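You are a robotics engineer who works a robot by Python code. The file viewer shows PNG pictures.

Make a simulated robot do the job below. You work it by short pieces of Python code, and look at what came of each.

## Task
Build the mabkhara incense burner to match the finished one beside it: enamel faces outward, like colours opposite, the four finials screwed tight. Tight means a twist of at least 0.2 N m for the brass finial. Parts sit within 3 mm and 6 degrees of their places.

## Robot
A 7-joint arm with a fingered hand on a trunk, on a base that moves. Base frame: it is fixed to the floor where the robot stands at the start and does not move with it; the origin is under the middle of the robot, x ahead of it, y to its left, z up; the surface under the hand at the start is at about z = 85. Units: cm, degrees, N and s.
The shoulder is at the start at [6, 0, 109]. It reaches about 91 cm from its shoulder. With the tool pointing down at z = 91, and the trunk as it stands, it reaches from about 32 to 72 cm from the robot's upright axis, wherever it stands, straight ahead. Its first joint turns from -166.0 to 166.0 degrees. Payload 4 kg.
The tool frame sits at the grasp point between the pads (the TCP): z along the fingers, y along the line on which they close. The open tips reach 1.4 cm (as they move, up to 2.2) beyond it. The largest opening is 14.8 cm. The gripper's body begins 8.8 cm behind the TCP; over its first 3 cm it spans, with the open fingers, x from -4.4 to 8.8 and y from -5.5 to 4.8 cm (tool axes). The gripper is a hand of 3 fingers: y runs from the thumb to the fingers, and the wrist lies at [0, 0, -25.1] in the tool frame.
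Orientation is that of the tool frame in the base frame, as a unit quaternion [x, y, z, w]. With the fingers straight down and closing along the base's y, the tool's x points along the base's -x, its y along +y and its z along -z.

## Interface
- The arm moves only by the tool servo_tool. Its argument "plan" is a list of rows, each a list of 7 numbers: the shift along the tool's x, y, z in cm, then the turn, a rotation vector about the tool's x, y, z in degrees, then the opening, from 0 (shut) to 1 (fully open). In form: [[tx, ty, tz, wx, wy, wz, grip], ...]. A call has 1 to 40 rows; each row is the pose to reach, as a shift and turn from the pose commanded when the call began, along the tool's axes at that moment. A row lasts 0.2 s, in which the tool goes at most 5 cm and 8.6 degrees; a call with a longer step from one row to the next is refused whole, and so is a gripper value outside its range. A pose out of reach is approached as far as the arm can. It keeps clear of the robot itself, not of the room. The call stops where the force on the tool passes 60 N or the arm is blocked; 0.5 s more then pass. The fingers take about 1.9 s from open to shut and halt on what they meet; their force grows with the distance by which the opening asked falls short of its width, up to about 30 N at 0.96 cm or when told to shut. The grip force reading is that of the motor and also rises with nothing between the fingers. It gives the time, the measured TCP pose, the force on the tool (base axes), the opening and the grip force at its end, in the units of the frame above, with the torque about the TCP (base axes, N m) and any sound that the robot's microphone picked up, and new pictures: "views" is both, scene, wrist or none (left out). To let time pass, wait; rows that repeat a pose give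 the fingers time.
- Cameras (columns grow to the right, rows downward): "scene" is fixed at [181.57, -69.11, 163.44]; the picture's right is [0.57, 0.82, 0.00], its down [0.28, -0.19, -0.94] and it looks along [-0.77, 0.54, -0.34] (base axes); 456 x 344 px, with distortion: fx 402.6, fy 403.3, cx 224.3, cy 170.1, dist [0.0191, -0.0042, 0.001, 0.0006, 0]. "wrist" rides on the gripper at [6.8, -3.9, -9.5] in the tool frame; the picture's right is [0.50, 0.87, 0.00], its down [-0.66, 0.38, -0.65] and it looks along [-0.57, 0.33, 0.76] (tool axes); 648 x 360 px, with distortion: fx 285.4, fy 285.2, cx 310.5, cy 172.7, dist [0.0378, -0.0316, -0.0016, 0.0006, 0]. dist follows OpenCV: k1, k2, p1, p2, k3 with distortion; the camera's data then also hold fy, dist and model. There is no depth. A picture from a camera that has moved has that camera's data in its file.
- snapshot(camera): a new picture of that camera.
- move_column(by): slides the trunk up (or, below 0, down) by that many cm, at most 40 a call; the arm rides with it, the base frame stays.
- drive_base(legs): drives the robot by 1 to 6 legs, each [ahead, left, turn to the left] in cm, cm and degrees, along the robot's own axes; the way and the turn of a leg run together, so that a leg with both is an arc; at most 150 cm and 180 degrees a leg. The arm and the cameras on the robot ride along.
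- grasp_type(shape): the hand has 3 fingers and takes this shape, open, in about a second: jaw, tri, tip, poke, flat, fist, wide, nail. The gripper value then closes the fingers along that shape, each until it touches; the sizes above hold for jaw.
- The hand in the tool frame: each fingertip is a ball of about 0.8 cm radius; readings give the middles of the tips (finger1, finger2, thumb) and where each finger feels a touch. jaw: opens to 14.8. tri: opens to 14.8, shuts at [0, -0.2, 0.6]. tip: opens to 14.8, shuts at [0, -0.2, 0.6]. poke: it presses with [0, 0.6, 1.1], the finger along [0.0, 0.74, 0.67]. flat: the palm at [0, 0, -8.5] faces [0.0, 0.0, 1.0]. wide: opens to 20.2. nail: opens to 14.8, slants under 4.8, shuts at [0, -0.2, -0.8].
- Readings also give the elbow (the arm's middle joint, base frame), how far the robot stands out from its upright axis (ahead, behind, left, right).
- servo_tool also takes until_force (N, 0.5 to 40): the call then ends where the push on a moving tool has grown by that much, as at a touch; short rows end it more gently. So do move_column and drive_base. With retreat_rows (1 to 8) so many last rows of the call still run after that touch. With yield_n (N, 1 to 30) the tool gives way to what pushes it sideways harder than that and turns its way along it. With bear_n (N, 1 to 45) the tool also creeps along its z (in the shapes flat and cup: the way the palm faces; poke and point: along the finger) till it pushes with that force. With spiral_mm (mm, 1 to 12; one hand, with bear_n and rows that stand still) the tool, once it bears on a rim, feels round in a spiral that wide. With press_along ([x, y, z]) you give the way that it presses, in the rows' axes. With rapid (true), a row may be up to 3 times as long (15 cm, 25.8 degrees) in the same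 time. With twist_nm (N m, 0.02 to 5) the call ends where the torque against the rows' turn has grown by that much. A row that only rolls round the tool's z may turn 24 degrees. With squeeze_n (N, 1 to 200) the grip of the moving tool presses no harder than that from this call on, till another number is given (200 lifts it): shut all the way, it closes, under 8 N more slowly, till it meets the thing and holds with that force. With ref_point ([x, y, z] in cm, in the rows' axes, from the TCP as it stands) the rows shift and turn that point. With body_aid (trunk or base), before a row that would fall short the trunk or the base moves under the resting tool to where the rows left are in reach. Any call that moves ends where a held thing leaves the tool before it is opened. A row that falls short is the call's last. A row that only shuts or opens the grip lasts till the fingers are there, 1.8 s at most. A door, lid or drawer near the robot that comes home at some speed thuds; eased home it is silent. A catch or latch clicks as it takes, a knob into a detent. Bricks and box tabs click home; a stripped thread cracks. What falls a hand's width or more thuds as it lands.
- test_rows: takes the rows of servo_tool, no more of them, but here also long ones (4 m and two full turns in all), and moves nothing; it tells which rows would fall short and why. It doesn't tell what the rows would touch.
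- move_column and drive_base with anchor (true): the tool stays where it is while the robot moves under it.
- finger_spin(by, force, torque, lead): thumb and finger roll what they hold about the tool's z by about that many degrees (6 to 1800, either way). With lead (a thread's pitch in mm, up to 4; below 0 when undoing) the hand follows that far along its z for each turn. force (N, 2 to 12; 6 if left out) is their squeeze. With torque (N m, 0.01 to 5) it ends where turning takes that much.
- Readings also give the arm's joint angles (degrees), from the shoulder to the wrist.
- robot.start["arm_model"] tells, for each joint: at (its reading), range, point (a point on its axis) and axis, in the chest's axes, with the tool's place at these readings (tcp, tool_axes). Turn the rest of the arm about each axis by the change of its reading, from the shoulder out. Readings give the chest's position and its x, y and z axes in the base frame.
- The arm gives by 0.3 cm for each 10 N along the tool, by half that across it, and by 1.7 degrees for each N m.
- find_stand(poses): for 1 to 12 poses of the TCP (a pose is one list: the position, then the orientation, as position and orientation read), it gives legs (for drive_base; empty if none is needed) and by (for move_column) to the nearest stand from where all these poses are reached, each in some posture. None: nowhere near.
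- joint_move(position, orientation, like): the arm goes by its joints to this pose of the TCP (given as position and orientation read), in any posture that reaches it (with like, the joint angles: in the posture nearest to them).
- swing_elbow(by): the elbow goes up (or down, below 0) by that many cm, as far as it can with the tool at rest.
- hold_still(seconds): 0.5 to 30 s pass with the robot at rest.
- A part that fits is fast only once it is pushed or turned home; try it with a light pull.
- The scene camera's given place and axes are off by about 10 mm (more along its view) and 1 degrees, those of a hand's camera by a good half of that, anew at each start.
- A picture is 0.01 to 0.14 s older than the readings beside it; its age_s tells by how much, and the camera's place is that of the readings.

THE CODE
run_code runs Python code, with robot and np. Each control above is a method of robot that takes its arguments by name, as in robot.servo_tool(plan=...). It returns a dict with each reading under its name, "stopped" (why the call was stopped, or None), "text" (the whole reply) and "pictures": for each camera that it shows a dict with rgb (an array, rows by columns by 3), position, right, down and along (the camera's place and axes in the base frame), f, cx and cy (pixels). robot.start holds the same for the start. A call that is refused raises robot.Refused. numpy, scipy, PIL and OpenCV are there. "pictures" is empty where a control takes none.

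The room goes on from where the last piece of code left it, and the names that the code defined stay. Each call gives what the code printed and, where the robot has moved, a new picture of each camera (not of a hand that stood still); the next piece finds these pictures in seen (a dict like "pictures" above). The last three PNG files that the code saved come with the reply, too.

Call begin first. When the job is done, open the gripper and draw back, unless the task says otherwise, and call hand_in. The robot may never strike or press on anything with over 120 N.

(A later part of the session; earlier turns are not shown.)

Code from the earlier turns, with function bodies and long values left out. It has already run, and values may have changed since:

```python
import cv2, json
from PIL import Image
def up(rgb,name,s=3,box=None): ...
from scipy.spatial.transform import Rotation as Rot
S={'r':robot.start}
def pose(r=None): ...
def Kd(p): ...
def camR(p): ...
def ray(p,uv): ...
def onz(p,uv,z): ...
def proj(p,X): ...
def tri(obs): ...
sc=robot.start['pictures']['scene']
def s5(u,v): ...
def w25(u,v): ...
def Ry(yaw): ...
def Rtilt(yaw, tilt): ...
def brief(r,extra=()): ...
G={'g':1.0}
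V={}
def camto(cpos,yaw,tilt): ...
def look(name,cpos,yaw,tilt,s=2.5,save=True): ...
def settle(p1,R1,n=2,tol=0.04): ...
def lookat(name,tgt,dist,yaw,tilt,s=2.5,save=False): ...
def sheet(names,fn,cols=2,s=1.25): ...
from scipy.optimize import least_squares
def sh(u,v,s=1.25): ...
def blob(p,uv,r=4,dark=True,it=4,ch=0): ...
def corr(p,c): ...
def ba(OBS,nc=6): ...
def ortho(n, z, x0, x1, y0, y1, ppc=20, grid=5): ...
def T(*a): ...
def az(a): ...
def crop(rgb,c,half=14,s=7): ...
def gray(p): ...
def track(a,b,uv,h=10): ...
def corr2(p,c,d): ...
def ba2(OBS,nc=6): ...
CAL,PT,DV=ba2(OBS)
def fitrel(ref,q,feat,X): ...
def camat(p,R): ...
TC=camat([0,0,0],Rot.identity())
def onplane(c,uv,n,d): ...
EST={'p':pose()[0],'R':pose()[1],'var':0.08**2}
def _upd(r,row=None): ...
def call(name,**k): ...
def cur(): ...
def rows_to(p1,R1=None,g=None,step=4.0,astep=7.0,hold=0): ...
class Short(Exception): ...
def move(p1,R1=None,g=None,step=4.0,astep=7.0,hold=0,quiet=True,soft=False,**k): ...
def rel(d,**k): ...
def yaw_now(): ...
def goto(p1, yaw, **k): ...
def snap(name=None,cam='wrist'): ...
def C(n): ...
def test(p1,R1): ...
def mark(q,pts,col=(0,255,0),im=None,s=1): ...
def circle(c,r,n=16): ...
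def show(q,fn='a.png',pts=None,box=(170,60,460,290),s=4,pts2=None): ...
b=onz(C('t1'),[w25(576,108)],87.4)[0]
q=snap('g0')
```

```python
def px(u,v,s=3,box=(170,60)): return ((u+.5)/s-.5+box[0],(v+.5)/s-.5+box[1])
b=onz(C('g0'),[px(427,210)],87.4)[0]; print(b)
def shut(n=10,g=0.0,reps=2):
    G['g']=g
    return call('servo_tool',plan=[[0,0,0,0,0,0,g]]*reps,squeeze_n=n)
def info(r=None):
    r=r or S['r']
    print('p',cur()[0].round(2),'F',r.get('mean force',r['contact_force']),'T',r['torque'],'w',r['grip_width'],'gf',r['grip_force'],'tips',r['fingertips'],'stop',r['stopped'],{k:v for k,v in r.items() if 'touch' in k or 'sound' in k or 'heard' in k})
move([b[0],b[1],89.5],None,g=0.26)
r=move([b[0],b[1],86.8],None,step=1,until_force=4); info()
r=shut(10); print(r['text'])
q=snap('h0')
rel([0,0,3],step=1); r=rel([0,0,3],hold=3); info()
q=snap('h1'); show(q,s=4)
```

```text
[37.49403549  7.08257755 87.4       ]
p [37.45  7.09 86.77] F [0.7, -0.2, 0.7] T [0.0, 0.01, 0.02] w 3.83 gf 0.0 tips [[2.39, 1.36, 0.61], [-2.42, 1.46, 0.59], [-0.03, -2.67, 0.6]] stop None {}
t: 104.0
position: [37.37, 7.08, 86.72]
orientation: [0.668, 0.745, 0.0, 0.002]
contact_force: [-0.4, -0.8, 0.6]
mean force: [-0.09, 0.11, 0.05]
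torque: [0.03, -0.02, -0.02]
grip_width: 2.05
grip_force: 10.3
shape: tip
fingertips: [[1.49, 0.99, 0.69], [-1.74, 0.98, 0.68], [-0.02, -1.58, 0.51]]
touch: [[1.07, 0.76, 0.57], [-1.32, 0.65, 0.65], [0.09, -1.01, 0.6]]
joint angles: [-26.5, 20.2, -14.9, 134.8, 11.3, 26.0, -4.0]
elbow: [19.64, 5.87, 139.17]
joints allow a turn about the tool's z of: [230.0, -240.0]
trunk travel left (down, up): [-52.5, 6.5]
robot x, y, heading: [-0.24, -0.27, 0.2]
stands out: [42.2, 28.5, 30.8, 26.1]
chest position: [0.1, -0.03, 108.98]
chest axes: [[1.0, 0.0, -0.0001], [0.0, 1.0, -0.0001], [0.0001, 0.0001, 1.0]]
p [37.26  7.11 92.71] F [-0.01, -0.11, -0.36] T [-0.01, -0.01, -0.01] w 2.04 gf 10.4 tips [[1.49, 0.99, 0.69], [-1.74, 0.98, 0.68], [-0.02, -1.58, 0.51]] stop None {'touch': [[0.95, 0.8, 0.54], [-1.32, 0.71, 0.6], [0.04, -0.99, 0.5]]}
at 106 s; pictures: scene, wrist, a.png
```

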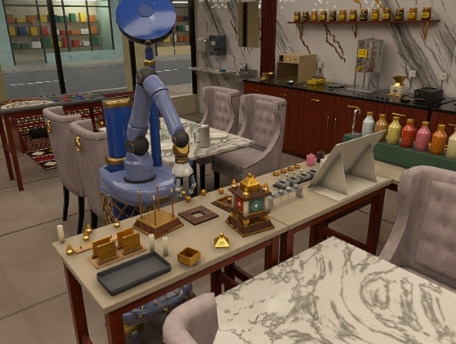

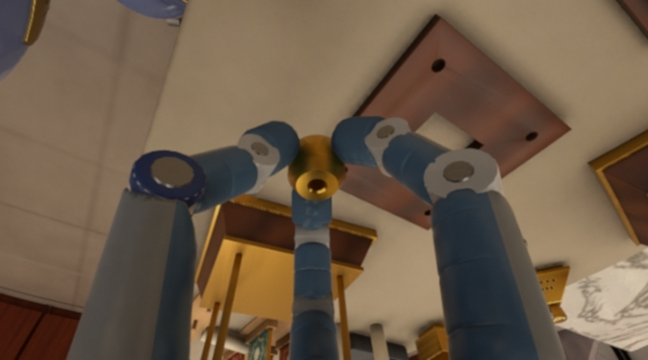

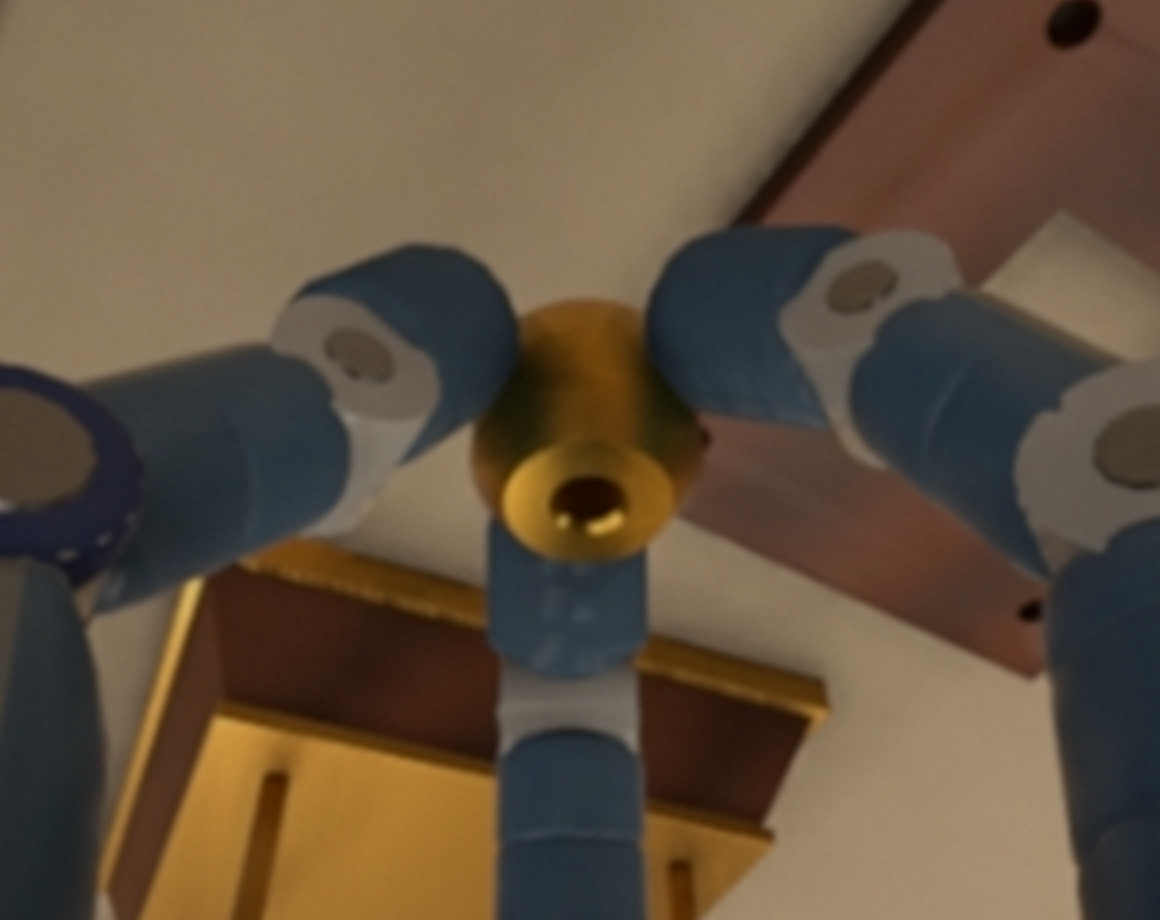

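```python
def tipc(tips=None):
    t=np.array(tips or S['r']['fingertips'])[:,:2]
    A=2*(t[1:]-t[0]); bb=(t[1:]**2).sum(1)-(t[0]**2).sum(); c=np.linalg.solve(A,bb); return c,np.linalg.norm(t[0]-c)
def intool(uv,z): return onplane(TC,uv,np.array([0,0,1.]),z)
def showT(q,pts,fn='a.png',box=(250,100,380,230),s=7,pts2=None):
    qq=dict(q); qq['est']=True; qq['tcp']=(np.zeros(3),Rot.identity()); qq.pop('fix',None)
    return show(qq,fn,pts,box,s,pts2)
print(tipc()); off=intool(px(589,502,4),-0.63); print(off)
showT(V['h1'],np.r_[circle(off,0.92,20),circle(off+[0,0,2.4],0.92,20)],'b.png',pts2=circle(off+[0,0,1.2],1.22,20))
RODS=np.array([PT['r%d'%j] for j in range(4)]); BC=RODS.mean(0)
BY=np.degrees(np.angle(sum((complex(*(RODS[j]-BC)[:2]))*np.exp(-1j*np.radians(a)) for j,a in enumerate([225,135,45,-45]))))
def setbase(c,y,zt=101.85):
    global RODS,BC,BY
    BC=np.array([c[0],c[1],zt]);BY=y
    RODS=np.array([BC+az(a+y)*4.6*2**.5 for a in [225,135,45,-45]])
print(RODS); setbase(BC,BY); print(BC,BY,RODS)
def ryaw(j): d=BC-RODS[j]; return float(np.degrees(np.arctan2(d[1],d[0]))-30)
def tipsheet(q,pts=None,fn='a.png',half=15,s=10):
    pts=RODS if pts is None else pts
    q['ct']=proj(C(q),pts); q['pts']=np.array(pts); q['cs']=(half,s); row=[]
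    for uv in q['ct']:
        t=crop(q['rgb'],uv,half,s); cv2.circle(t,(half*s,half*s),2,(0,255,0),-1); row.append(t)
    Image.fromarray(np.hstack(row)).save(fn)
def hover(j,off,zb,gap=2.3,yaw=None):
    # off: held part's axis in the tool frame; zb: its bottom's z in the tool frame
    yaw=ryaw(j) if yaw is None else yaw; R=Ry(yaw)
    p=RODS[j]+[0,0,gap]-R.apply([off[0],off[1],zb])
    c=cur()[0]
    if c[2]<p[2]+1.5: move([c[0],c[1],p[2]+2],None)
    goto(p+[0,0,2],yaw); move(p+[0,0,1.5],R); move(p,R,hold=2,step=1)
    q=snap('hv'); tipsheet(q); info(); return q
q=hover(2,off,1.77)
```

```text
(array([-0.12259715,  0.20888004]), np.float64(1.7918197365061181))
[-0.13184325  0.30541833 -0.63      ]
[[ 41.55457993 -15.18523896 101.85724657]
 [ 39.42763184  -6.22901866 101.85975383]
 [ 48.34448877  -4.11591266 101.83669036]
 [ 50.50040947 -13.03209272 101.86222344]]
[ 44.9567775   -9.64056575 101.85      ] 13.454338924272976 [[ 41.55330522 -15.18460547 101.85      ]
 [ 39.41273778  -6.23709346 101.85      ]
 [ 48.36024979  -4.09652603 101.85      ]
 [ 50.50081722 -13.04403803 101.85      ]]
p [ 48.26  -3.71 105.94] F [0.37, 0.17, -1.09] T [0.0, 0.02, -0.08] w 2.05 gf 9.9 tips [[1.62, 0.96, 0.57], [-1.72, 1.05, 0.5], [0.0, -1.55, 0.48]] stop None {'touch': [[0.95, 0.83, 0.62], [-1.27, 0.78, 0.48], [0.13, -0.9, 0.42]]}
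at 111 s; pictures: scene, wrist, b.png, a.png
```

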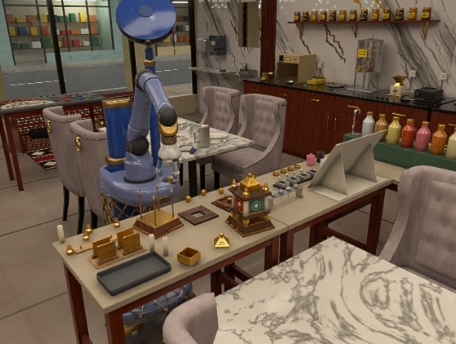

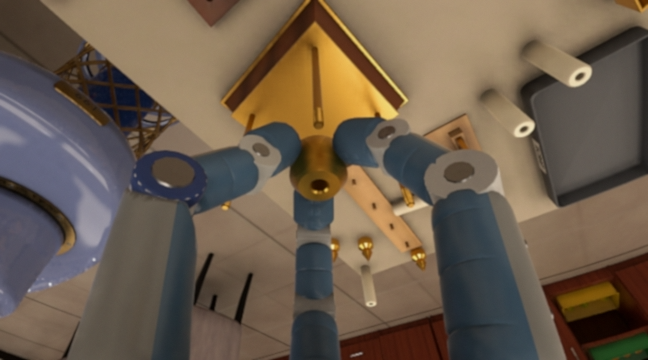

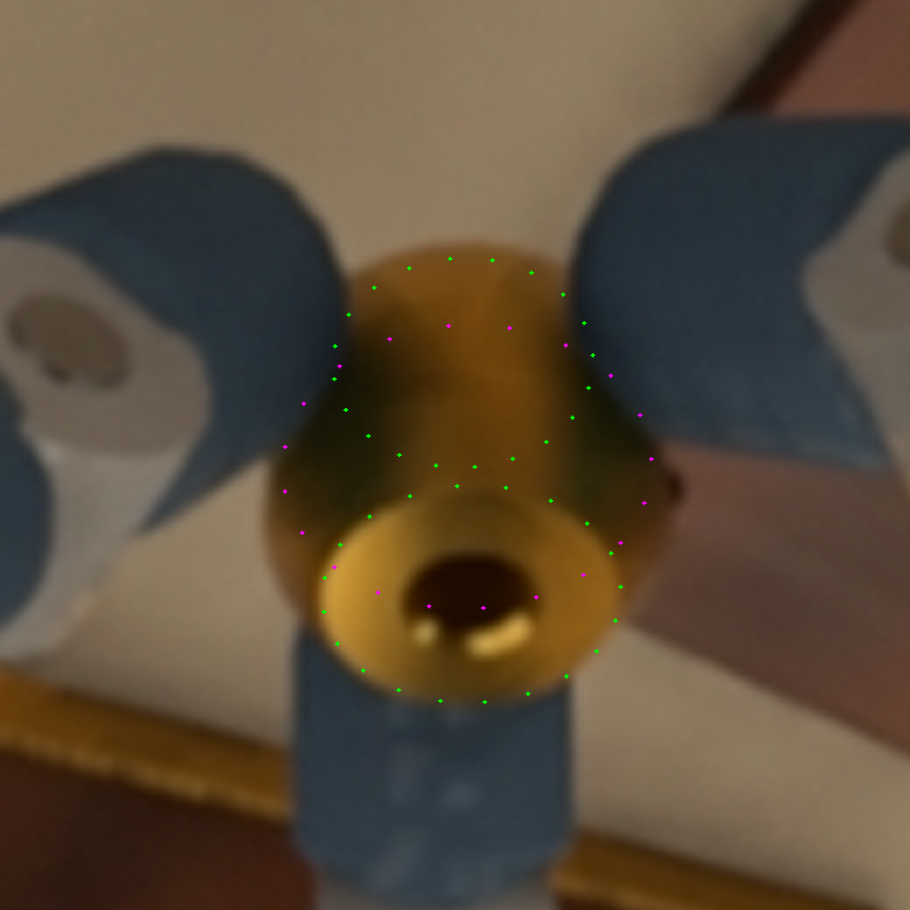

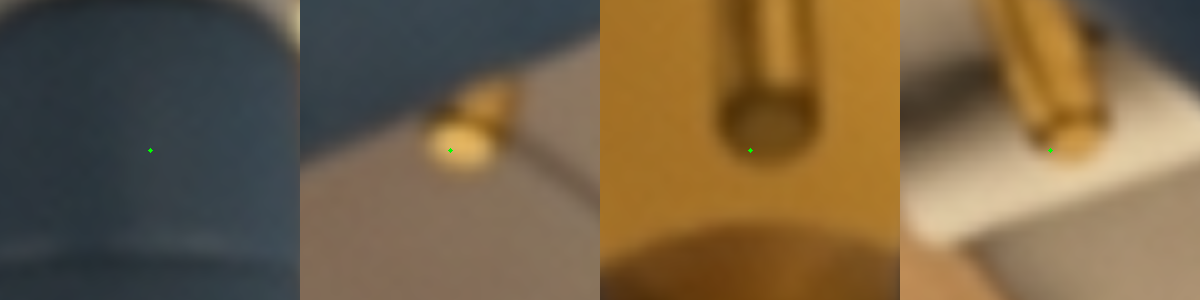

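```python
def fix(picks,q=None,extra=(),rot=True):
    q=q or V['hv']; half,s=q['cs']; p,R=q['tcp']
    X=[q['pts'][j] for j in picks]+[e[0] for e in extra]
    uv=[q['ct'][j]+(np.array(a,float)-[2*half*s*j+half*s,half*s])/s for j,a in picks.items()]+[e[1] for e in extra]
    def res(d): return np.r_[((proj(camat(p+d[:3],Rot.from_rotvec(d[3:],degrees=True)*R),X)-uv)/0.3).ravel(),d[:3]/[0.3,0.3,0.08],d[3:]/0.07]
    sol=least_squares(res,np.zeros(6)); d=sol.x
    print('fix',d.round(2),'res',(sol.fun[:-6]*0.3).round(1))
    q['fix']=(p+d[:3],Rot.from_rotvec(d[3:],degrees=True)*R)
    EST['p'],EST['R']=q['fix'][0].copy(),q['fix'][1]; EST['var']=0.02**2
    return d
def lower(p1,f=2.5,step=0.4):
    r=move(p1,None,step=step,until_force=f); info(r); return r
def thread_on(j,off,zb,depth=1.0,f=2.5):
    p,R=cur()
    tgt=RODS[j]-R.apply([off[0],off[1],zb])
    print('lateral corr',(tgt-p)[:2].round(2),'tilt',R.apply([0,0,1]).round(3))
    move(tgt+[0,0,0.7],None,step=0.8,hold=1)
    return lower(tgt-[0,0,depth],f,0.25)
fix({1:(461,146),2:(770,130),3:(1071,143)})
off=np.array([-0.11,0.27])
r=thread_on(2,off,1.77,1.5)
show(snap(),s=3)
```

```text
fix [-0.17 -0.06 -0.05  0.01 -0.02 -0.01] res [-0.1 -0.3 -0.   0.3  0.1 -0.1]
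lateral corr [ 0.23 -0.04] tilt [ 0.002  0.004 -1.   ]
p [ 48.37  -3.81 102.15] F [-0.6, 0.1, -0.9] T [0.01, 0.03, 0.01] w 2.04 gf 10.1 tips [[1.62, 0.96, 0.57], [-1.65, 0.94, 0.55], [0.0, -1.55, 0.48]] stop None {'touch': [[1.18, 0.9, 0.59], [-1.15, 0.81, 0.52], [0.05, -0.99, 0.54]]}
at 115 s; pictures: scene, wrist, a.png
```

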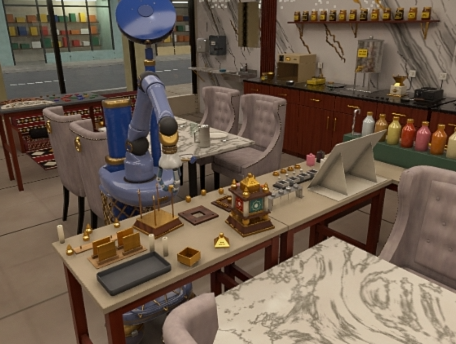

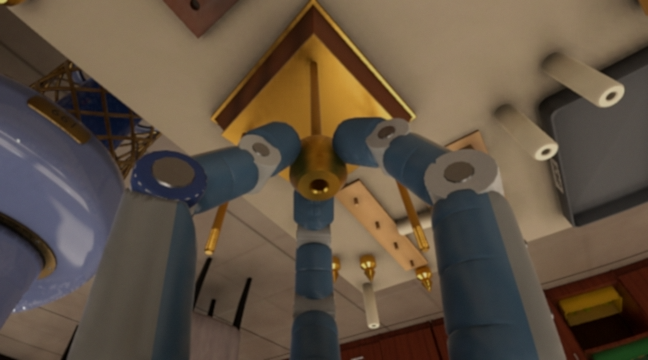

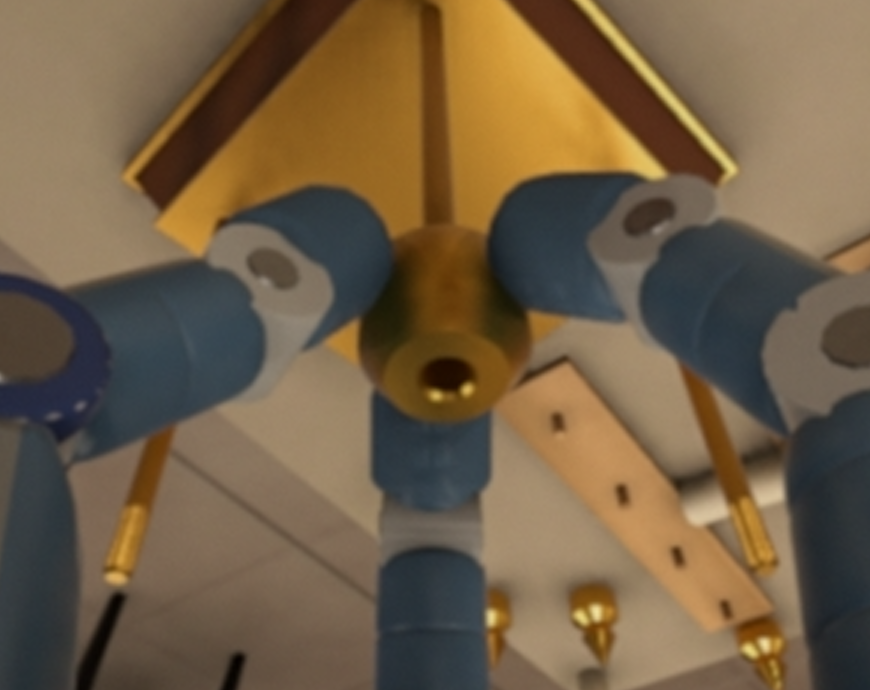

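```python
def opengrip(g,reps=2):
    G['g']=g; return call('servo_tool',plan=[[0,0,0,0,0,0,g]]*reps)
p=cur()[0]
r=lower([p[0],p[1],93.9],3.0,0.5)
if not r['stopped']:
    r=opengrip(0.26,3); print(r['text'])
    q=snap(); show(q,s=3)
    move([p[0],p[1],106],None)
```

```text
p [48.39 -3.78 93.93] F [0.3, 0.0, -0.5] T [-0.02, -0.02, -0.05] w 2.06 gf 10.3 tips [[1.56, 0.97, 0.66], [-1.65, 0.94, 0.55], [0.0, -1.55, 0.48]] stop None {'touch': [[1.03, 0.93, 0.58], [-1.34, 0.75, 0.52], [0.05, -1.03, 0.47]]}
t: 120.0
position: [48.48, -3.73, 93.95]
orientation: [0.97, 0.244, 0.001, -0.001]
contact_force: [0.8, -0.4, -1.3]
mean force: [-0.03, 0.0, -0.15]
torque: [-0.02, 0.0, 0.02]
grip_width: 3.82
grip_force: 0.0
shape: tip
fingertips: [[2.29, 1.4, 0.57], [-2.28, 1.44, 0.63], [-0.05, -2.7, 0.62]]
joint angles: [-16.7, 25.1, -26.8, 110.3, 15.2, 47.9, 43.7]
elbow: [22.77, 3.47, 137.91]
joints allow a turn about the tool's z of: [170.0, -280.0]
trunk travel left (down, up): [-52.5, 6.5]
robot x, y, heading: [-0.24, -0.27, 0.2]
stands out: [55.1, 28.5, 30.8, 26.1]
chest position: [0.1, -0.03, 109.03]
chest axes: [[1.0, 0.0, -0.0001], [0.0, 1.0, -0.0001], [0.0001, 0.0001, 1.0]]
at 121 s; pictures: scene, wrist, a.png
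```

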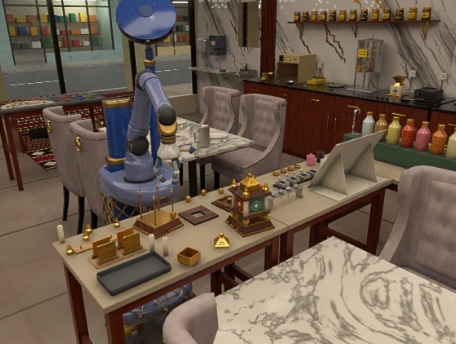

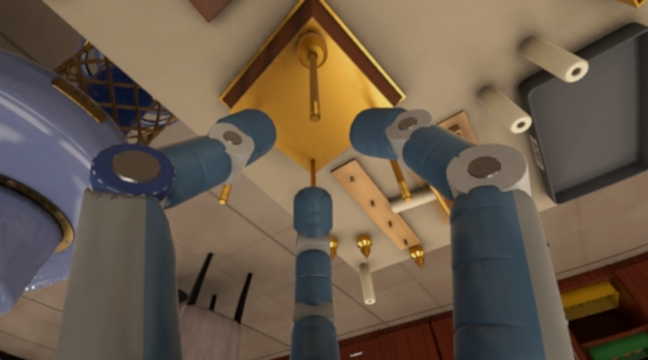

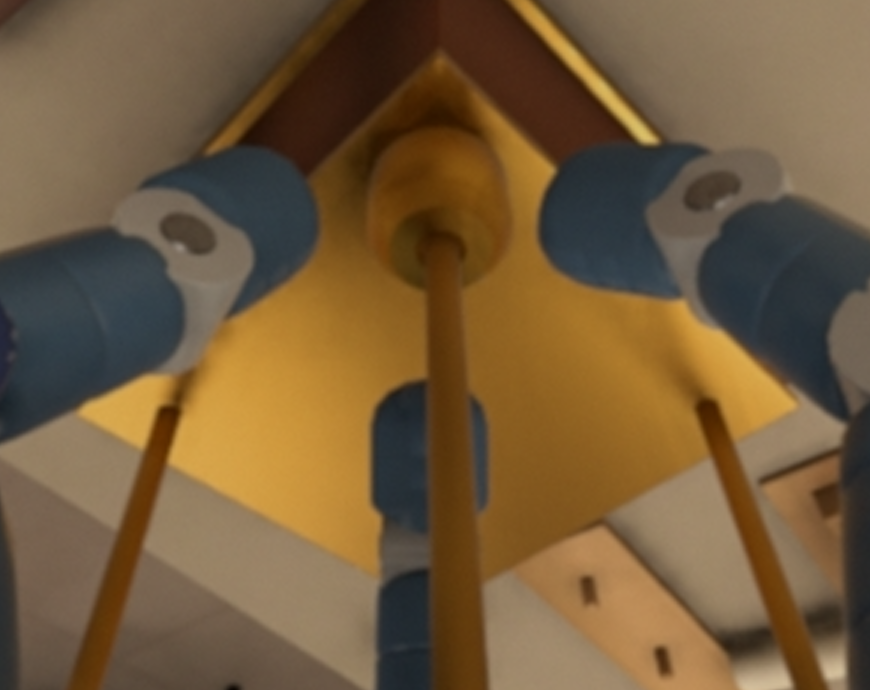

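```python
def approach(b,yaw,z=90.5,g=0.27,r=(0.4,0.92),zhi=106):
    c=cur()[0]
    if c[2]<zhi-0.3: move([c[0],c[1],zhi],None)
    goto([b[0],b[1],zhi],yaw,g=g); move([b[0],b[1],z+3],Ry(yaw)); move([b[0],b[1],z],Ry(yaw),hold=2,step=1.5)
    q=snap('g0'); show(q,pts=np.r_[circle(b,r[0],8),circle(b,r[1])],s=3); return q
approach(PT['b1'],-60); info()
```

```text
p [31.24 12.64 90.58] F [0.2, 0.34, -0.01] T [0.01, -0.01, -0.02] w 4.01 gf 0.0 tips [[2.48, 1.44, 0.57], [-2.34, 1.39, 0.53], [-0.01, -2.8, 0.6]] stop None {}
at 127 s; pictures: scene, wrist, a.png
```

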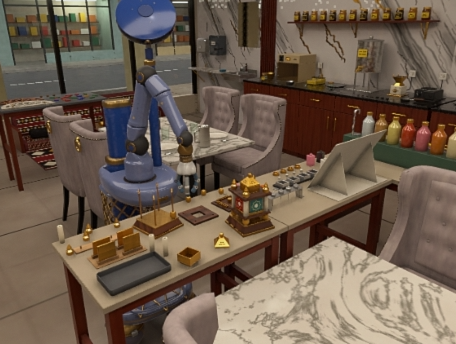

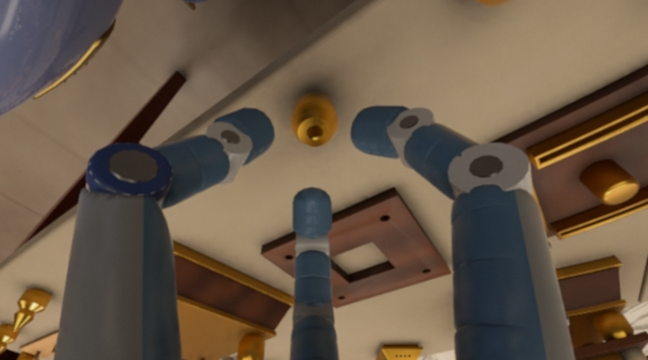

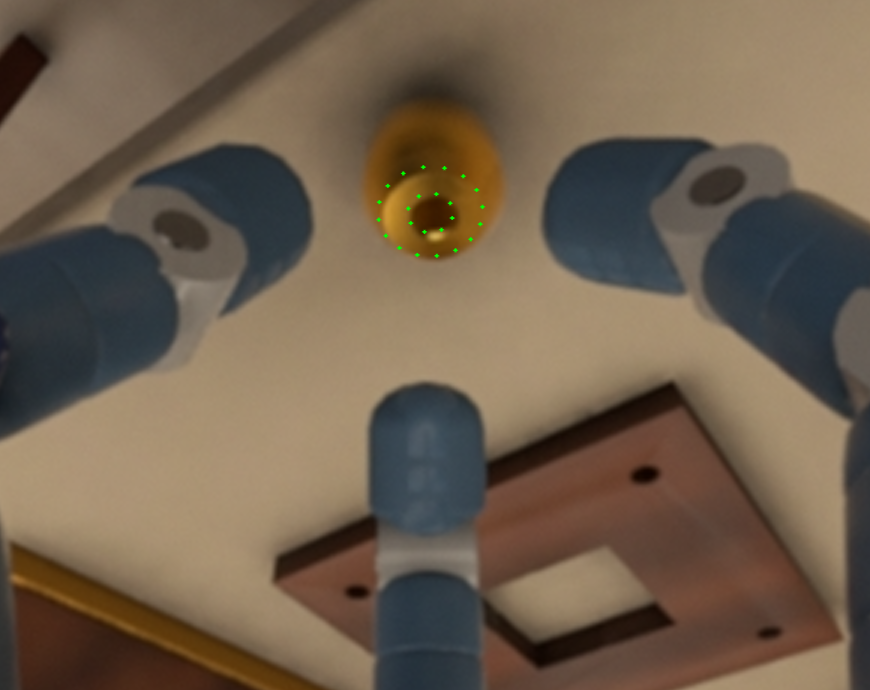

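```python
def grab(b,zg,n=10,o=(0,0.1),lift=6):
    R=cur()[1]; t=np.array([b[0],b[1],0])-R.apply([o[0],o[1],0])
    move([t[0],t[1],cur()[0][2]-0.7],None)
    r=move([t[0],t[1],zg],None,step=1,until_force=4)
    if r['stopped']: info(); raise Short('touch')
    r=shut(n); z=cur()[0][2]; info(); snap('h0')
    rel([0,0,lift/2],step=1); r=rel([0,0,lift/2],hold=2); info(); snap('h1'); return z
b=onz(C('g0'),[px(435,216)],87.4)[0]; print(b)
zg=grab(b,86.8); print(tipc())
q=hover(3,[-0.1,0.25],zg-85.0)
showT(q,np.r_[circle([-0.1,0.25,zg-87.4],0.92,20),circle([-0.1,0.25,zg-85],0.92,20)],'b.png',s=5)
```

```text
[31.32482535 12.81633561 87.4       ]
p [31.23 12.8  86.98] F [0.17, -0.14, 0.4] T [0.0, -0.01, -0.01] w 2.29 gf 10.0 tips [[1.52, 0.84, 0.49], [-1.6, 0.96, 0.47], [0.02, -1.98, 0.58]] stop None {'touch': [[1.14, 0.52, 0.69], [-1.15, 0.65, 0.51], [-0.04, -1.27, 0.52]]}
p [31.23 12.82 92.97] F [-0.12, -0.29, 0.34] T [0.0, 0.01, -0.03] w 2.31 gf 10.0 tips [[1.52, 0.84, 0.49], [-1.69, 0.92, 0.5], [0.02, -1.98, 0.58]] stop None {'touch': [[1.01, 0.5, 0.45], [-1.23, 0.6, 0.44], [0.0, -1.31, 0.57]]}
(array([-0.10947831, -0.10219239]), np.float64(1.8822662060406399))
p [ 50.82 -12.99 106.17] F [0.19, 0.55, -0.52] T [0.03, 0.02, -0.02] w 2.31 gf 9.5 tips [[1.5, 0.86, 0.55], [-1.69, 0.92, 0.5], [0.02, -1.98, 0.58]] stop None {'touch': [[1.03, 0.53, 0.61], [-1.17, 0.51, 0.54], [-0.06, -1.21, 0.51]]}
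at 142 s; pictures: scene, wrist, a.png, b.png
```

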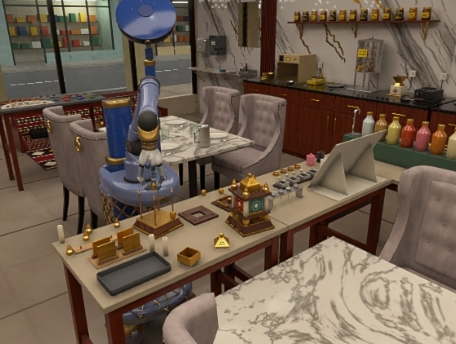

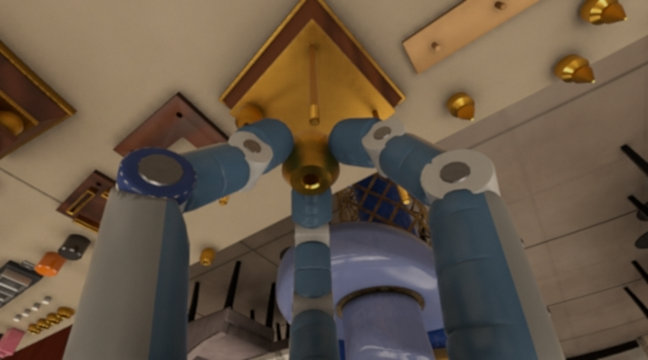

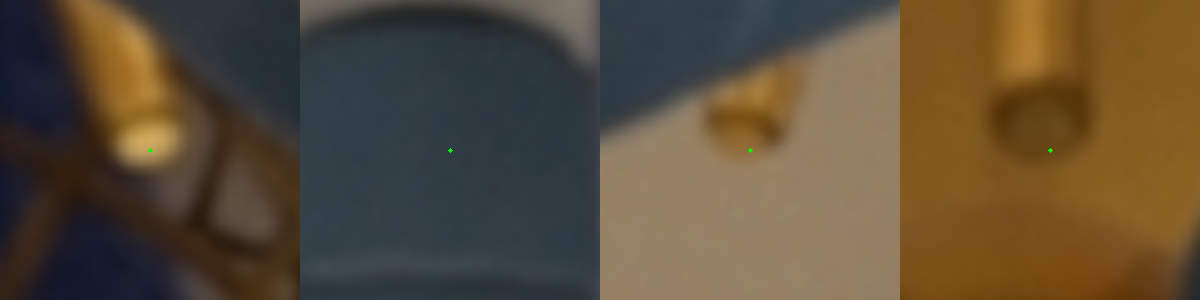

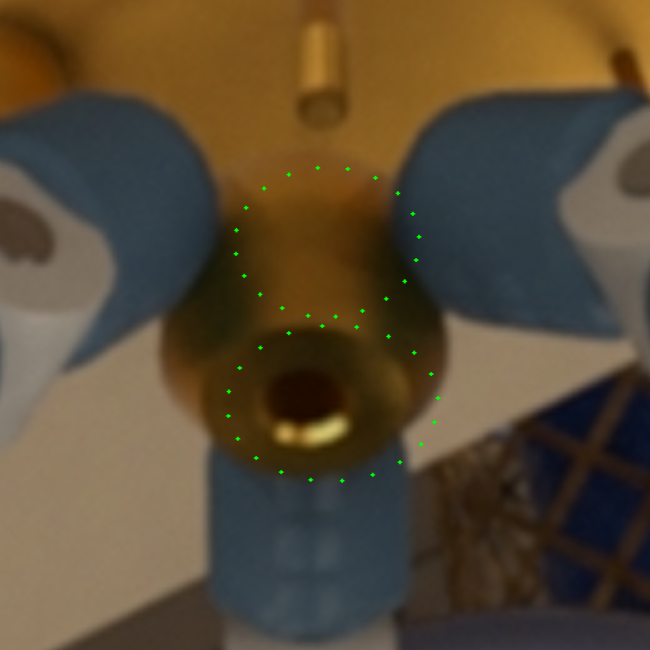

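```python
def pT(u,v,s=5): return px(u,v,s,(250,100))
off=intool(pT(307,403),zg-87.4); print(off)
fix({0:(146,143),2:(741,136),3:(1040,128)})
def slide_release(j,off,zb,zend=93.9,g=0.26):
    r=thread_on(j,off,zb,1.5)
    if r['stopped']: raise Short('rim')
    p=cur()[0]
    r=lower([p[0],p[1],zend],3.0,0.5)
    if r['stopped']: raise Short('slide')
    r=opengrip(g,3); info(r); q=snap('rel')
    move([p[0],p[1],106],None); return q
q=slide_release(3,off,zg-85); show(q,'b.png',s=2)
approach(PT['b2'],-60); info()
```

```text
[-0.17156629  0.03742277 -0.41977378]
fix [-0.14  0.02  0.    0.03 -0.03  0.02] res [ 0.1 -0.4 -0.2  0.1  0.1  0.2]
lateral corr [-0.07 -0.21] tilt [-0.002  0.003 -1.   ]
p [ 50.61 -13.18 102.27] F [0.2, 0.3, -1.1] T [0.05, -0.02, 0.0] w 2.31 gf 10.3 tips [[1.5, 0.86, 0.55], [-1.69, 0.92, 0.5], [0.02, -1.98, 0.58]] stop None {'touch': [[0.96, 0.51, 0.59], [-1.13, 0.65, 0.54], [-0.05, -1.29, 0.52]]}
p [ 50.72 -13.27  93.88] F [-0.2, 0.7, -1.6] T [0.01, 0.03, -0.02] w 2.31 gf 9.9 tips [[1.37, 0.83, 0.6], [-1.69, 0.92, 0.5], [-0.01, -1.84, 0.54]] stop None {'touch': [[0.95, 0.52, 0.54], [-1.23, 0.63, 0.45], [-0.13, -1.3, 0.52]]}
p [ 50.77 -13.32  93.88] F [-0.02, 0.08, -0.38] T [0.02, 0.03, 0.0] w 3.93 gf 0.1 tips [[2.28, 1.29, 0.6], [-2.39, 1.25, 0.49], [-0.02, -2.82, 0.62]] stop None {}
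p [28.8  22.45 90.64] F [0.32, -0.33, 0.14] T [0.02, 0.02, 0.04] w 4.01 gf 0.0 tips [[2.53, 1.43, 0.56], [-2.37, 1.41, 0.57], [0.0, -2.75, 0.64]] stop None {}
at 160 s; pictures: scene, wrist, b.png, a.png
```

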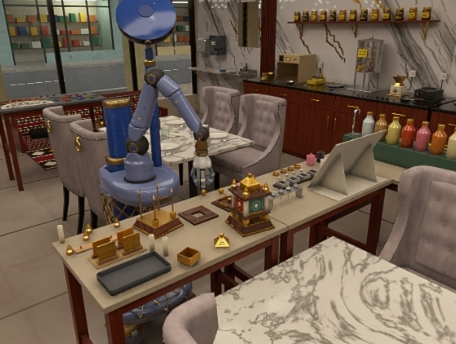

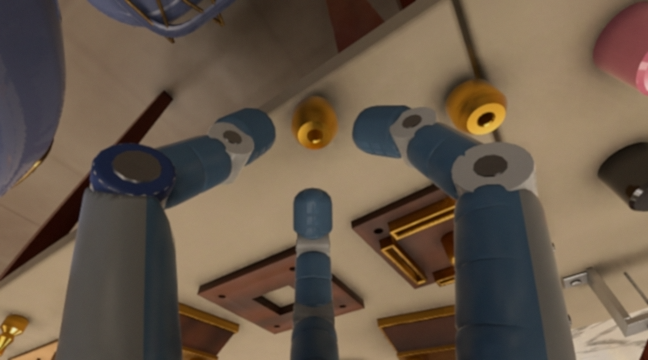

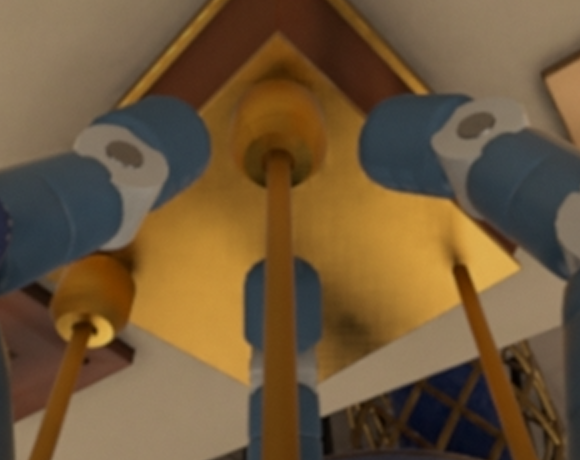

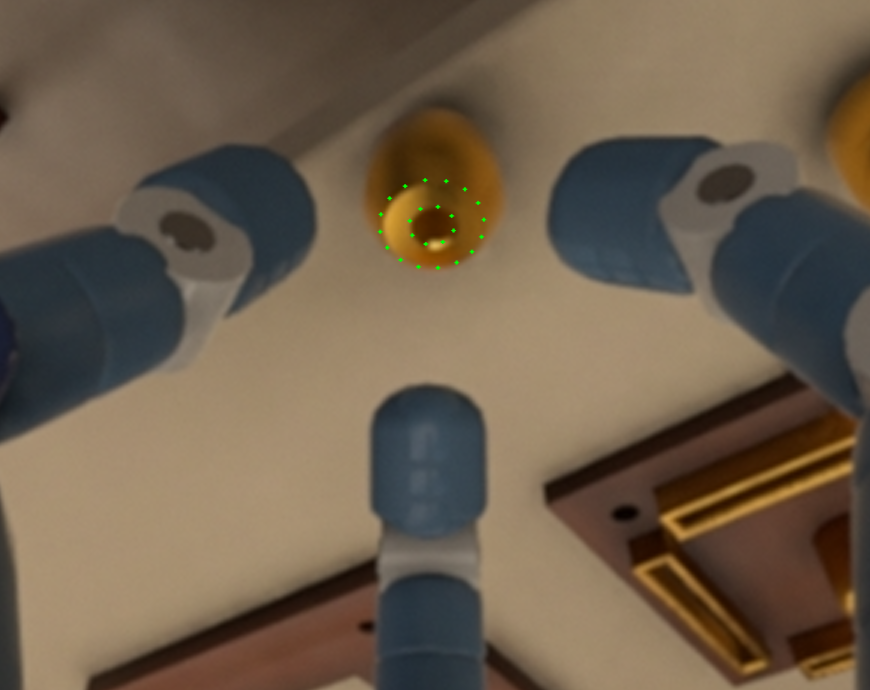

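```python
b=onz(C('g0'),[px(435,226)],87.4)[0]; print(b)
zg=grab(b,86.8); print(tipc())
o=tipc()[0]+[-0.03,0.12]
q=hover(0,o,zg-85.0)
showT(q,np.r_[circle([o[0],o[1],zg-87.4],0.92,20),circle([o[0],o[1],zg-85],0.92,20)],'b.png',s=5)
```

```text
[29.08896754 22.49362852 87.4       ]
p [28.97 22.44 86.84] F [0.08, 0.14, 0.13] T [0.01, -0.05, 0.02] w 2.04 gf 7.3 tips [[1.59, 0.99, 0.53], [-1.66, 1.08, 0.41], [0.02, -1.49, 0.49]] stop None {'touch': [[1.08, 0.66, 0.53], [-1.2, 0.9, 0.53], [-0.06, -0.91, 0.5]]}
p [28.98 22.49 92.82] F [-0.39, -0.03, 0.0] T [-0.03, 0.02, -0.01] w 2.01 gf 9.9 tips [[1.59, 0.99, 0.53], [-1.66, 1.08, 0.41], [-0.01, -1.38, 0.61]] stop None {'touch': [[1.08, 0.84, 0.56], [-1.18, 0.93, 0.49], [0.05, -0.89, 0.6]]}
(array([-0.05329593,  0.37431371]), np.float64(1.7548478905809937))
p [ 41.77 -15.63 105.94] F [0.26, 0.06, -0.83] T [0.0, -0.01, 0.0] w 2.08 gf 9.5 tips [[1.59, 0.99, 0.53], [-1.67, 1.07, 0.53], [0.03, -1.41, 0.49]] stop None {'touch': [[1.09, 0.78, 0.47], [-1.26, 0.92, 0.46], [0.0, -0.89, 0.47]]}
at 171 s; pictures: scene, wrist, a.png, b.png
```

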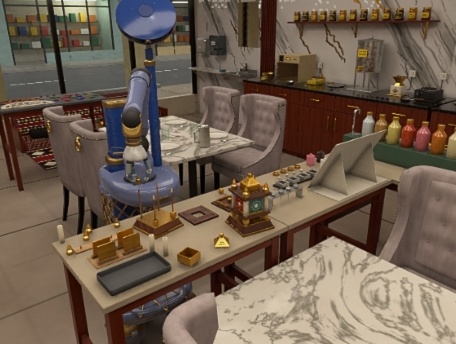

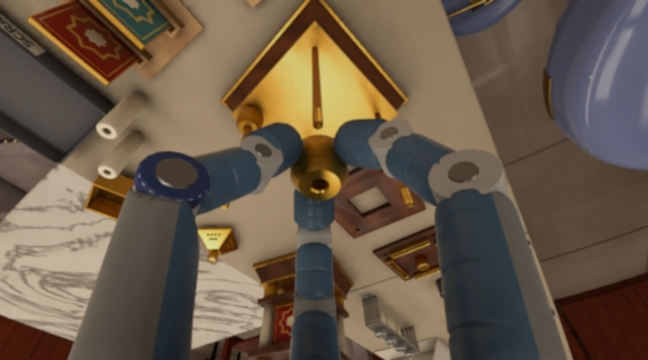

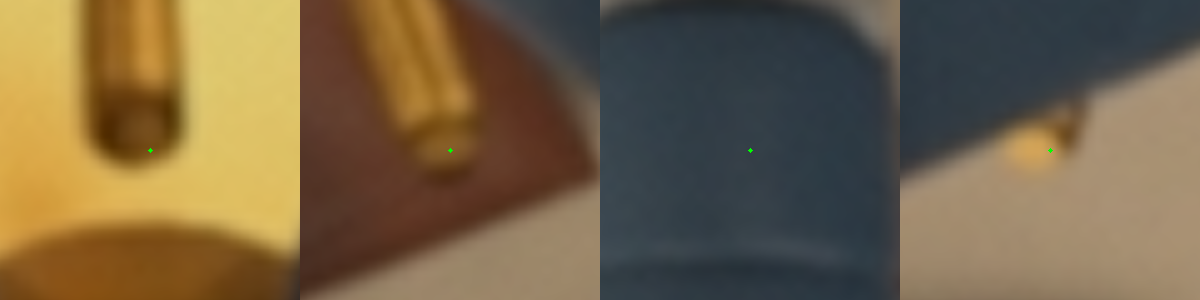

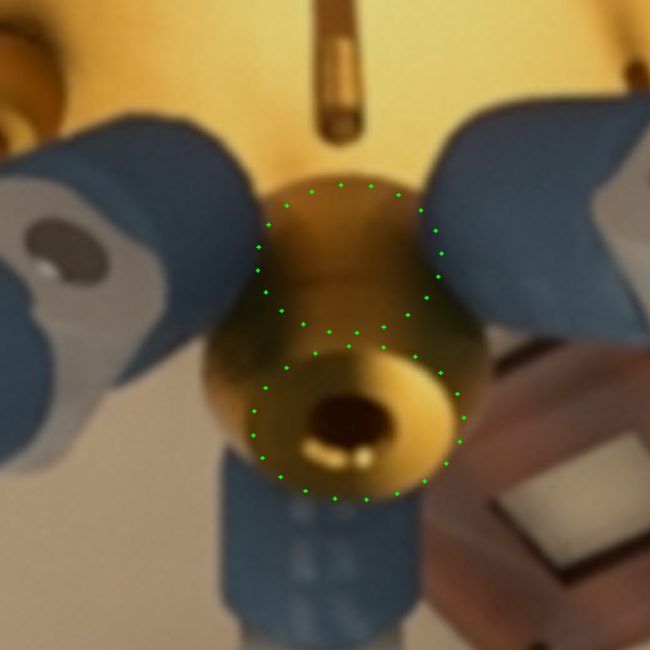

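```python
off=intool(pT(350,427),zg-87.4); print(off)
fix({0:(136,134),1:(446,149),3:(1034,149)})
q=slide_release(0,off,zg-85); show(q,'b.png',s=2)
approach(PT['b3'],-60); info()
```

```text
[-0.12478191  0.44151904 -0.55758538]
fix [ 0.    0.15 -0.08 -0.03  0.01 -0.01] res [ 0.1  0.4  0.1 -0.3 -0.1 -0.2]
lateral corr [-0.12 -0.14] tilt [ 0.004 -0.004 -1.   ]
p [ 41.73 -15.71 103.71] F [2.0, 1.5, 0.1] T [0.0, -0.01, -0.01] w 2.03 gf 10.0 tips [[1.67, 0.95, 0.5], [-1.67, 1.07, 0.53], [0.03, -1.41, 0.49]] stop stopped in row 5: the force on the tool changed by as much as was asked; the commanded pose now lies on the row's line, as far along as the tool got {'touch': [[1.08, 0.76, 0.46], [-1.26, 1.02, 0.47], [-0.01, -0.78, 0.59]]}
Traceback (most recent call last):
  File "code28", line 4, in <module>
    q=slide_release(0,off,zg-85); show(q,'b.png',s=2)
  File "code26", line 7, in slide_release
    if r['stopped']: raise Short('rim')
                     ^^^^^^^^^^^^^^^^^^
Short: rim
at 173 s; pictures: scene, wrist
```

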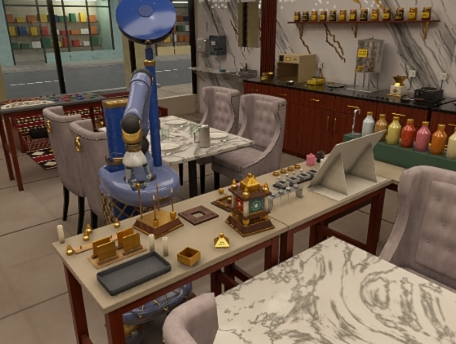

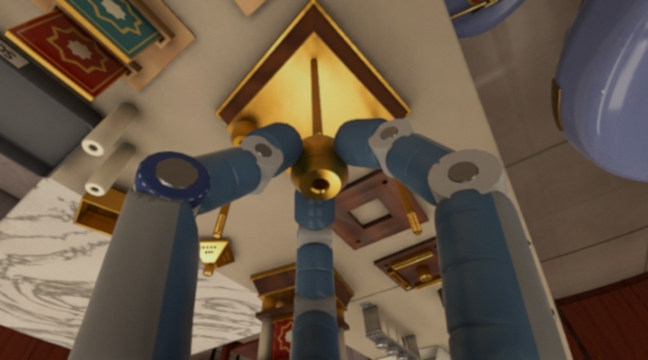

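```python
def meanF(t=1.0):
    r=call('hold_still',seconds=t); return np.array(r.get('mean force',r['contact_force']))
print(meanF(2), S['r']['torque'])
q=snap('hv'); tipsheet(q)
showT(q,np.r_[circle([off[0],off[1],zg-87.4],0.92,20),circle([off[0],off[1],zg-85],0.92,20)],'b.png',s=5)
```

```text
[1.24 1.66 0.61] [0.02, -0.01, -0.05]
at 175 s; pictures: scene, wrist, a.png, b.png
```

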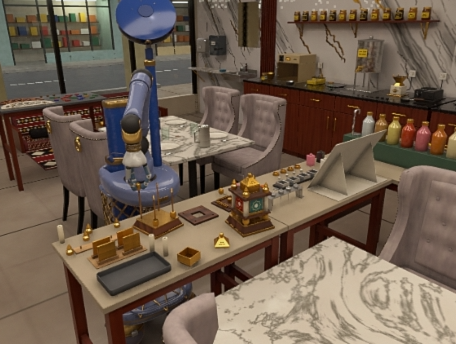

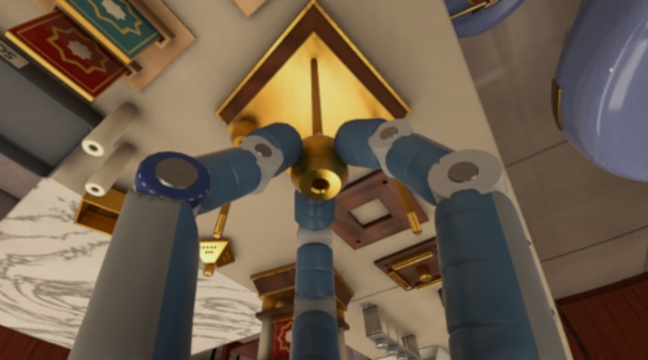

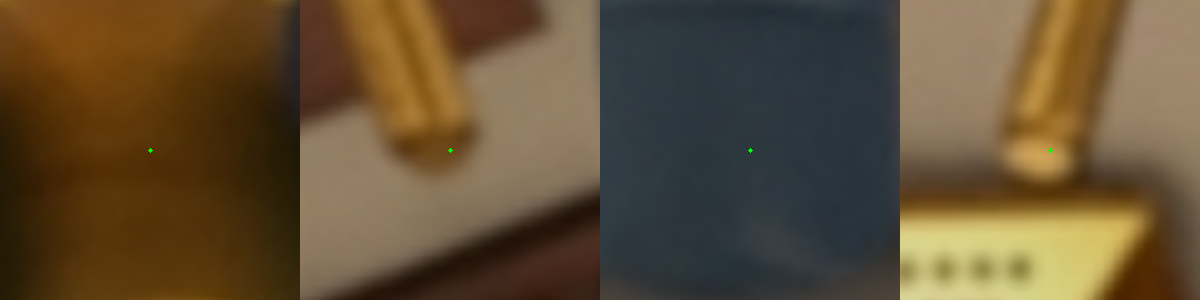

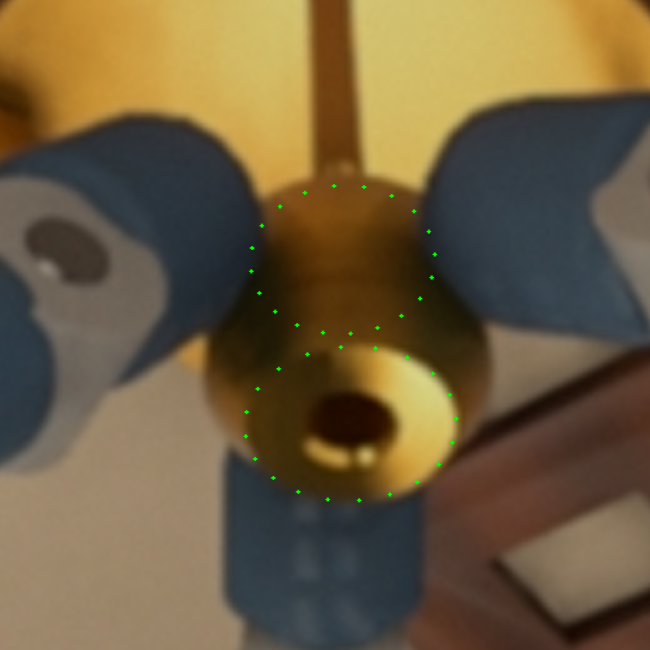

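```python
def feel_down(z1,f=2.5,step=0.3,tries=6,sh=0.07,F0=(0,0,-0.4)):
    for i in range(tries):
        p=cur()[0]
        r=move([p[0],p[1],z1],None,step=step,until_force=f)
        if not r['stopped']: info(r); return True
        F=meanF(1.0)-F0; print('  stop z',cur()[0].round(2),'F',F.round(2))
        l=np.hypot(F[0],F[1])
        if l<0.6 and F[2]>1.2: return False
        if l>=0.6:
            d=np.r_[F[:2]/l*sh,0.03]
            call('servo_tool',plan=[list(map(float,cur()[1].inv().apply(d)))+[0,0,0,G['g']]]*2)
    return False
call('servo_tool',plan=[list(map(float,cur()[1].inv().apply([0.06,0.08,0.05])))+[0,0,0,G['g']]]*2)
ok=feel_down(102.0); print(ok)
if ok: ok=feel_down(93.9,3.0,0.5)
if ok:
    p=cur()[0]; r=opengrip(0.26,3); show(snap(),'b.png',s=2); move([p[0],p[1],106],None)
    approach(PT['b3'],-60); info()
```

```text
stop z [ 41.73 -15.74 103.72] F [-0.25 -0.13  0.06]
  stop z [ 41.8  -15.71 103.66] F [0.5  1.19 0.19]
p [ 41.87 -15.7  102.01] F [0.2, -0.4, -1.1] T [-0.01, 0.0, -0.02] w 2.15 gf 9.9 tips [[1.62, 1.04, 0.58], [-1.67, 1.05, 0.4], [0.02, -1.44, 0.54]] stop None {'touch': [[1.21, 0.83, 0.47], [-1.17, 0.98, 0.53], [-0.01, -0.91, 0.5]]}
True
  stop z [ 41.89 -15.65  99.64] F [-1.37  0.56 -0.04]
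  stop z [ 41.81 -15.58  95.63] F [ 0.17  2.64 -1.01]
p [ 41.85 -15.61  93.92] F [-0.4, 1.1, -0.3] T [-0.02, -0.01, -0.01] w 2.08 gf 9.6 tips [[1.51, 0.99, 0.59], [-1.67, 1.05, 0.4], [-0.01, -1.47, 0.48]] stop None {'touch': [[0.99, 0.8, 0.49], [-1.23, 1.0, 0.51], [0.03, -0.93, 0.44]]}
p [32.53 30.5  90.53] F [-0.05, 0.24, -0.19] T [-0.01, 0.01, -0.02] w 4.04 gf 0.0 tips [[2.4, 1.39, 0.59], [-2.43, 1.41, 0.55], [-0.06, -2.74, 0.54]] stop None {}
at 199 s; pictures: scene, wrist, b.png, a.png
```

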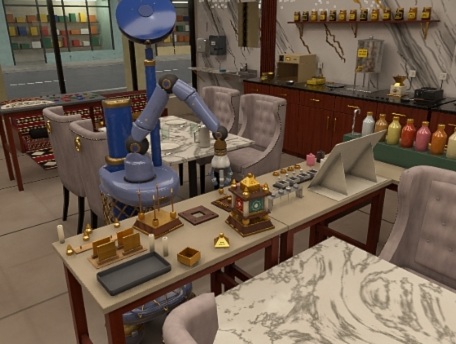

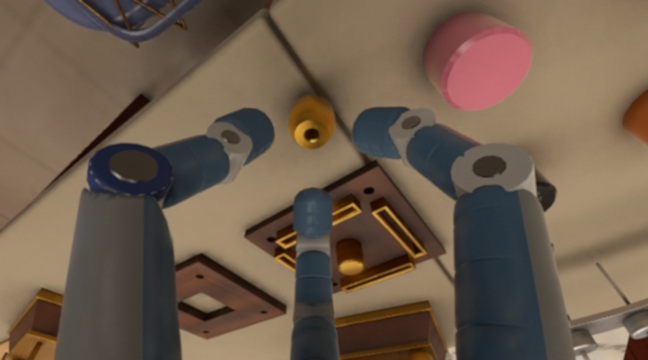

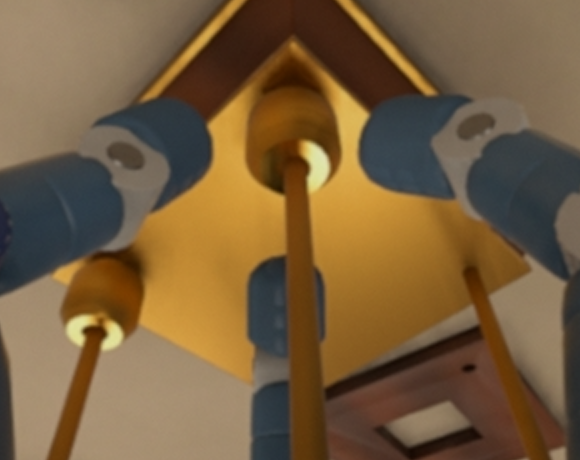

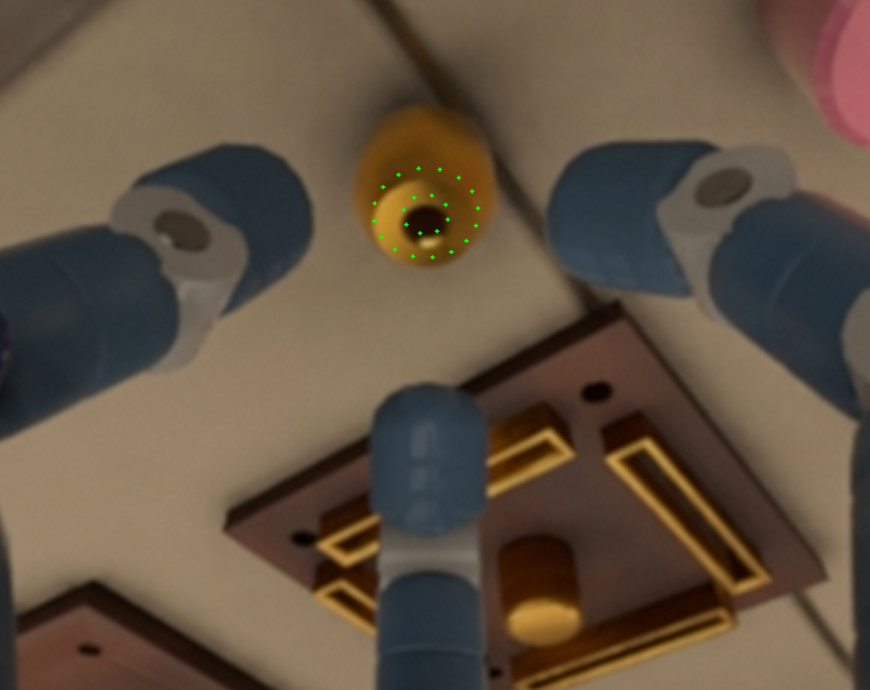

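```python
b=onz(C('g0'),[px(426,223)],87.45)[0]; print(b)
zg=grab(b,86.8,o=(0,0.0)); print(tipc())
o=tipc()[0]+[-0.03,0.09]
q=hover(1,o,zg-85.0)
showT(q,np.r_[circle([o[0],o[1],zg-87.4],0.92,20),circle([o[0],o[1],zg-85],0.92,20)],'b.png',s=5)
```

```text
[32.59654577 30.49074841 87.45      ]
p [32.61 30.53 86.87] F [-0.12, -0.01, 0.02] T [0.0, 0.03, 0.01] w 2.17 gf 7.3 tips [[1.49, 0.94, 0.52], [-1.54, 0.96, 0.56], [0.02, -1.97, 0.63]] stop None {'touch': [[0.98, 0.66, 0.51], [-1.2, 0.54, 0.56], [-0.01, -1.32, 0.6]]}
p [32.69 30.48 92.77] F [-0.09, -0.07, -0.41] T [0.01, -0.01, -0.01] w 2.18 gf 10.2 tips [[1.49, 0.94, 0.52], [-1.47, 0.9, 0.59], [-0.05, -1.79, 0.58]] stop None {'touch': [[1.01, 0.6, 0.59], [-1.19, 0.58, 0.64], [-0.07, -1.3, 0.63]]}
(array([ 0.02286138, -0.03174232]), np.float64(1.759766704954366))
p [ 39.35  -6.28 106.03] F [0.34, -0.15, -1.06] T [-0.03, 0.02, 0.01] w 2.19 gf 9.6 tips [[1.49, 0.94, 0.52], [-1.58, 0.93, 0.6], [-0.03, -1.77, 0.55]] stop None {'touch': [[0.99, 0.61, 0.55], [-1.26, 0.56, 0.59], [-0.07, -1.31, 0.47]]}
at 210 s; pictures: scene, wrist, a.png, b.png
```

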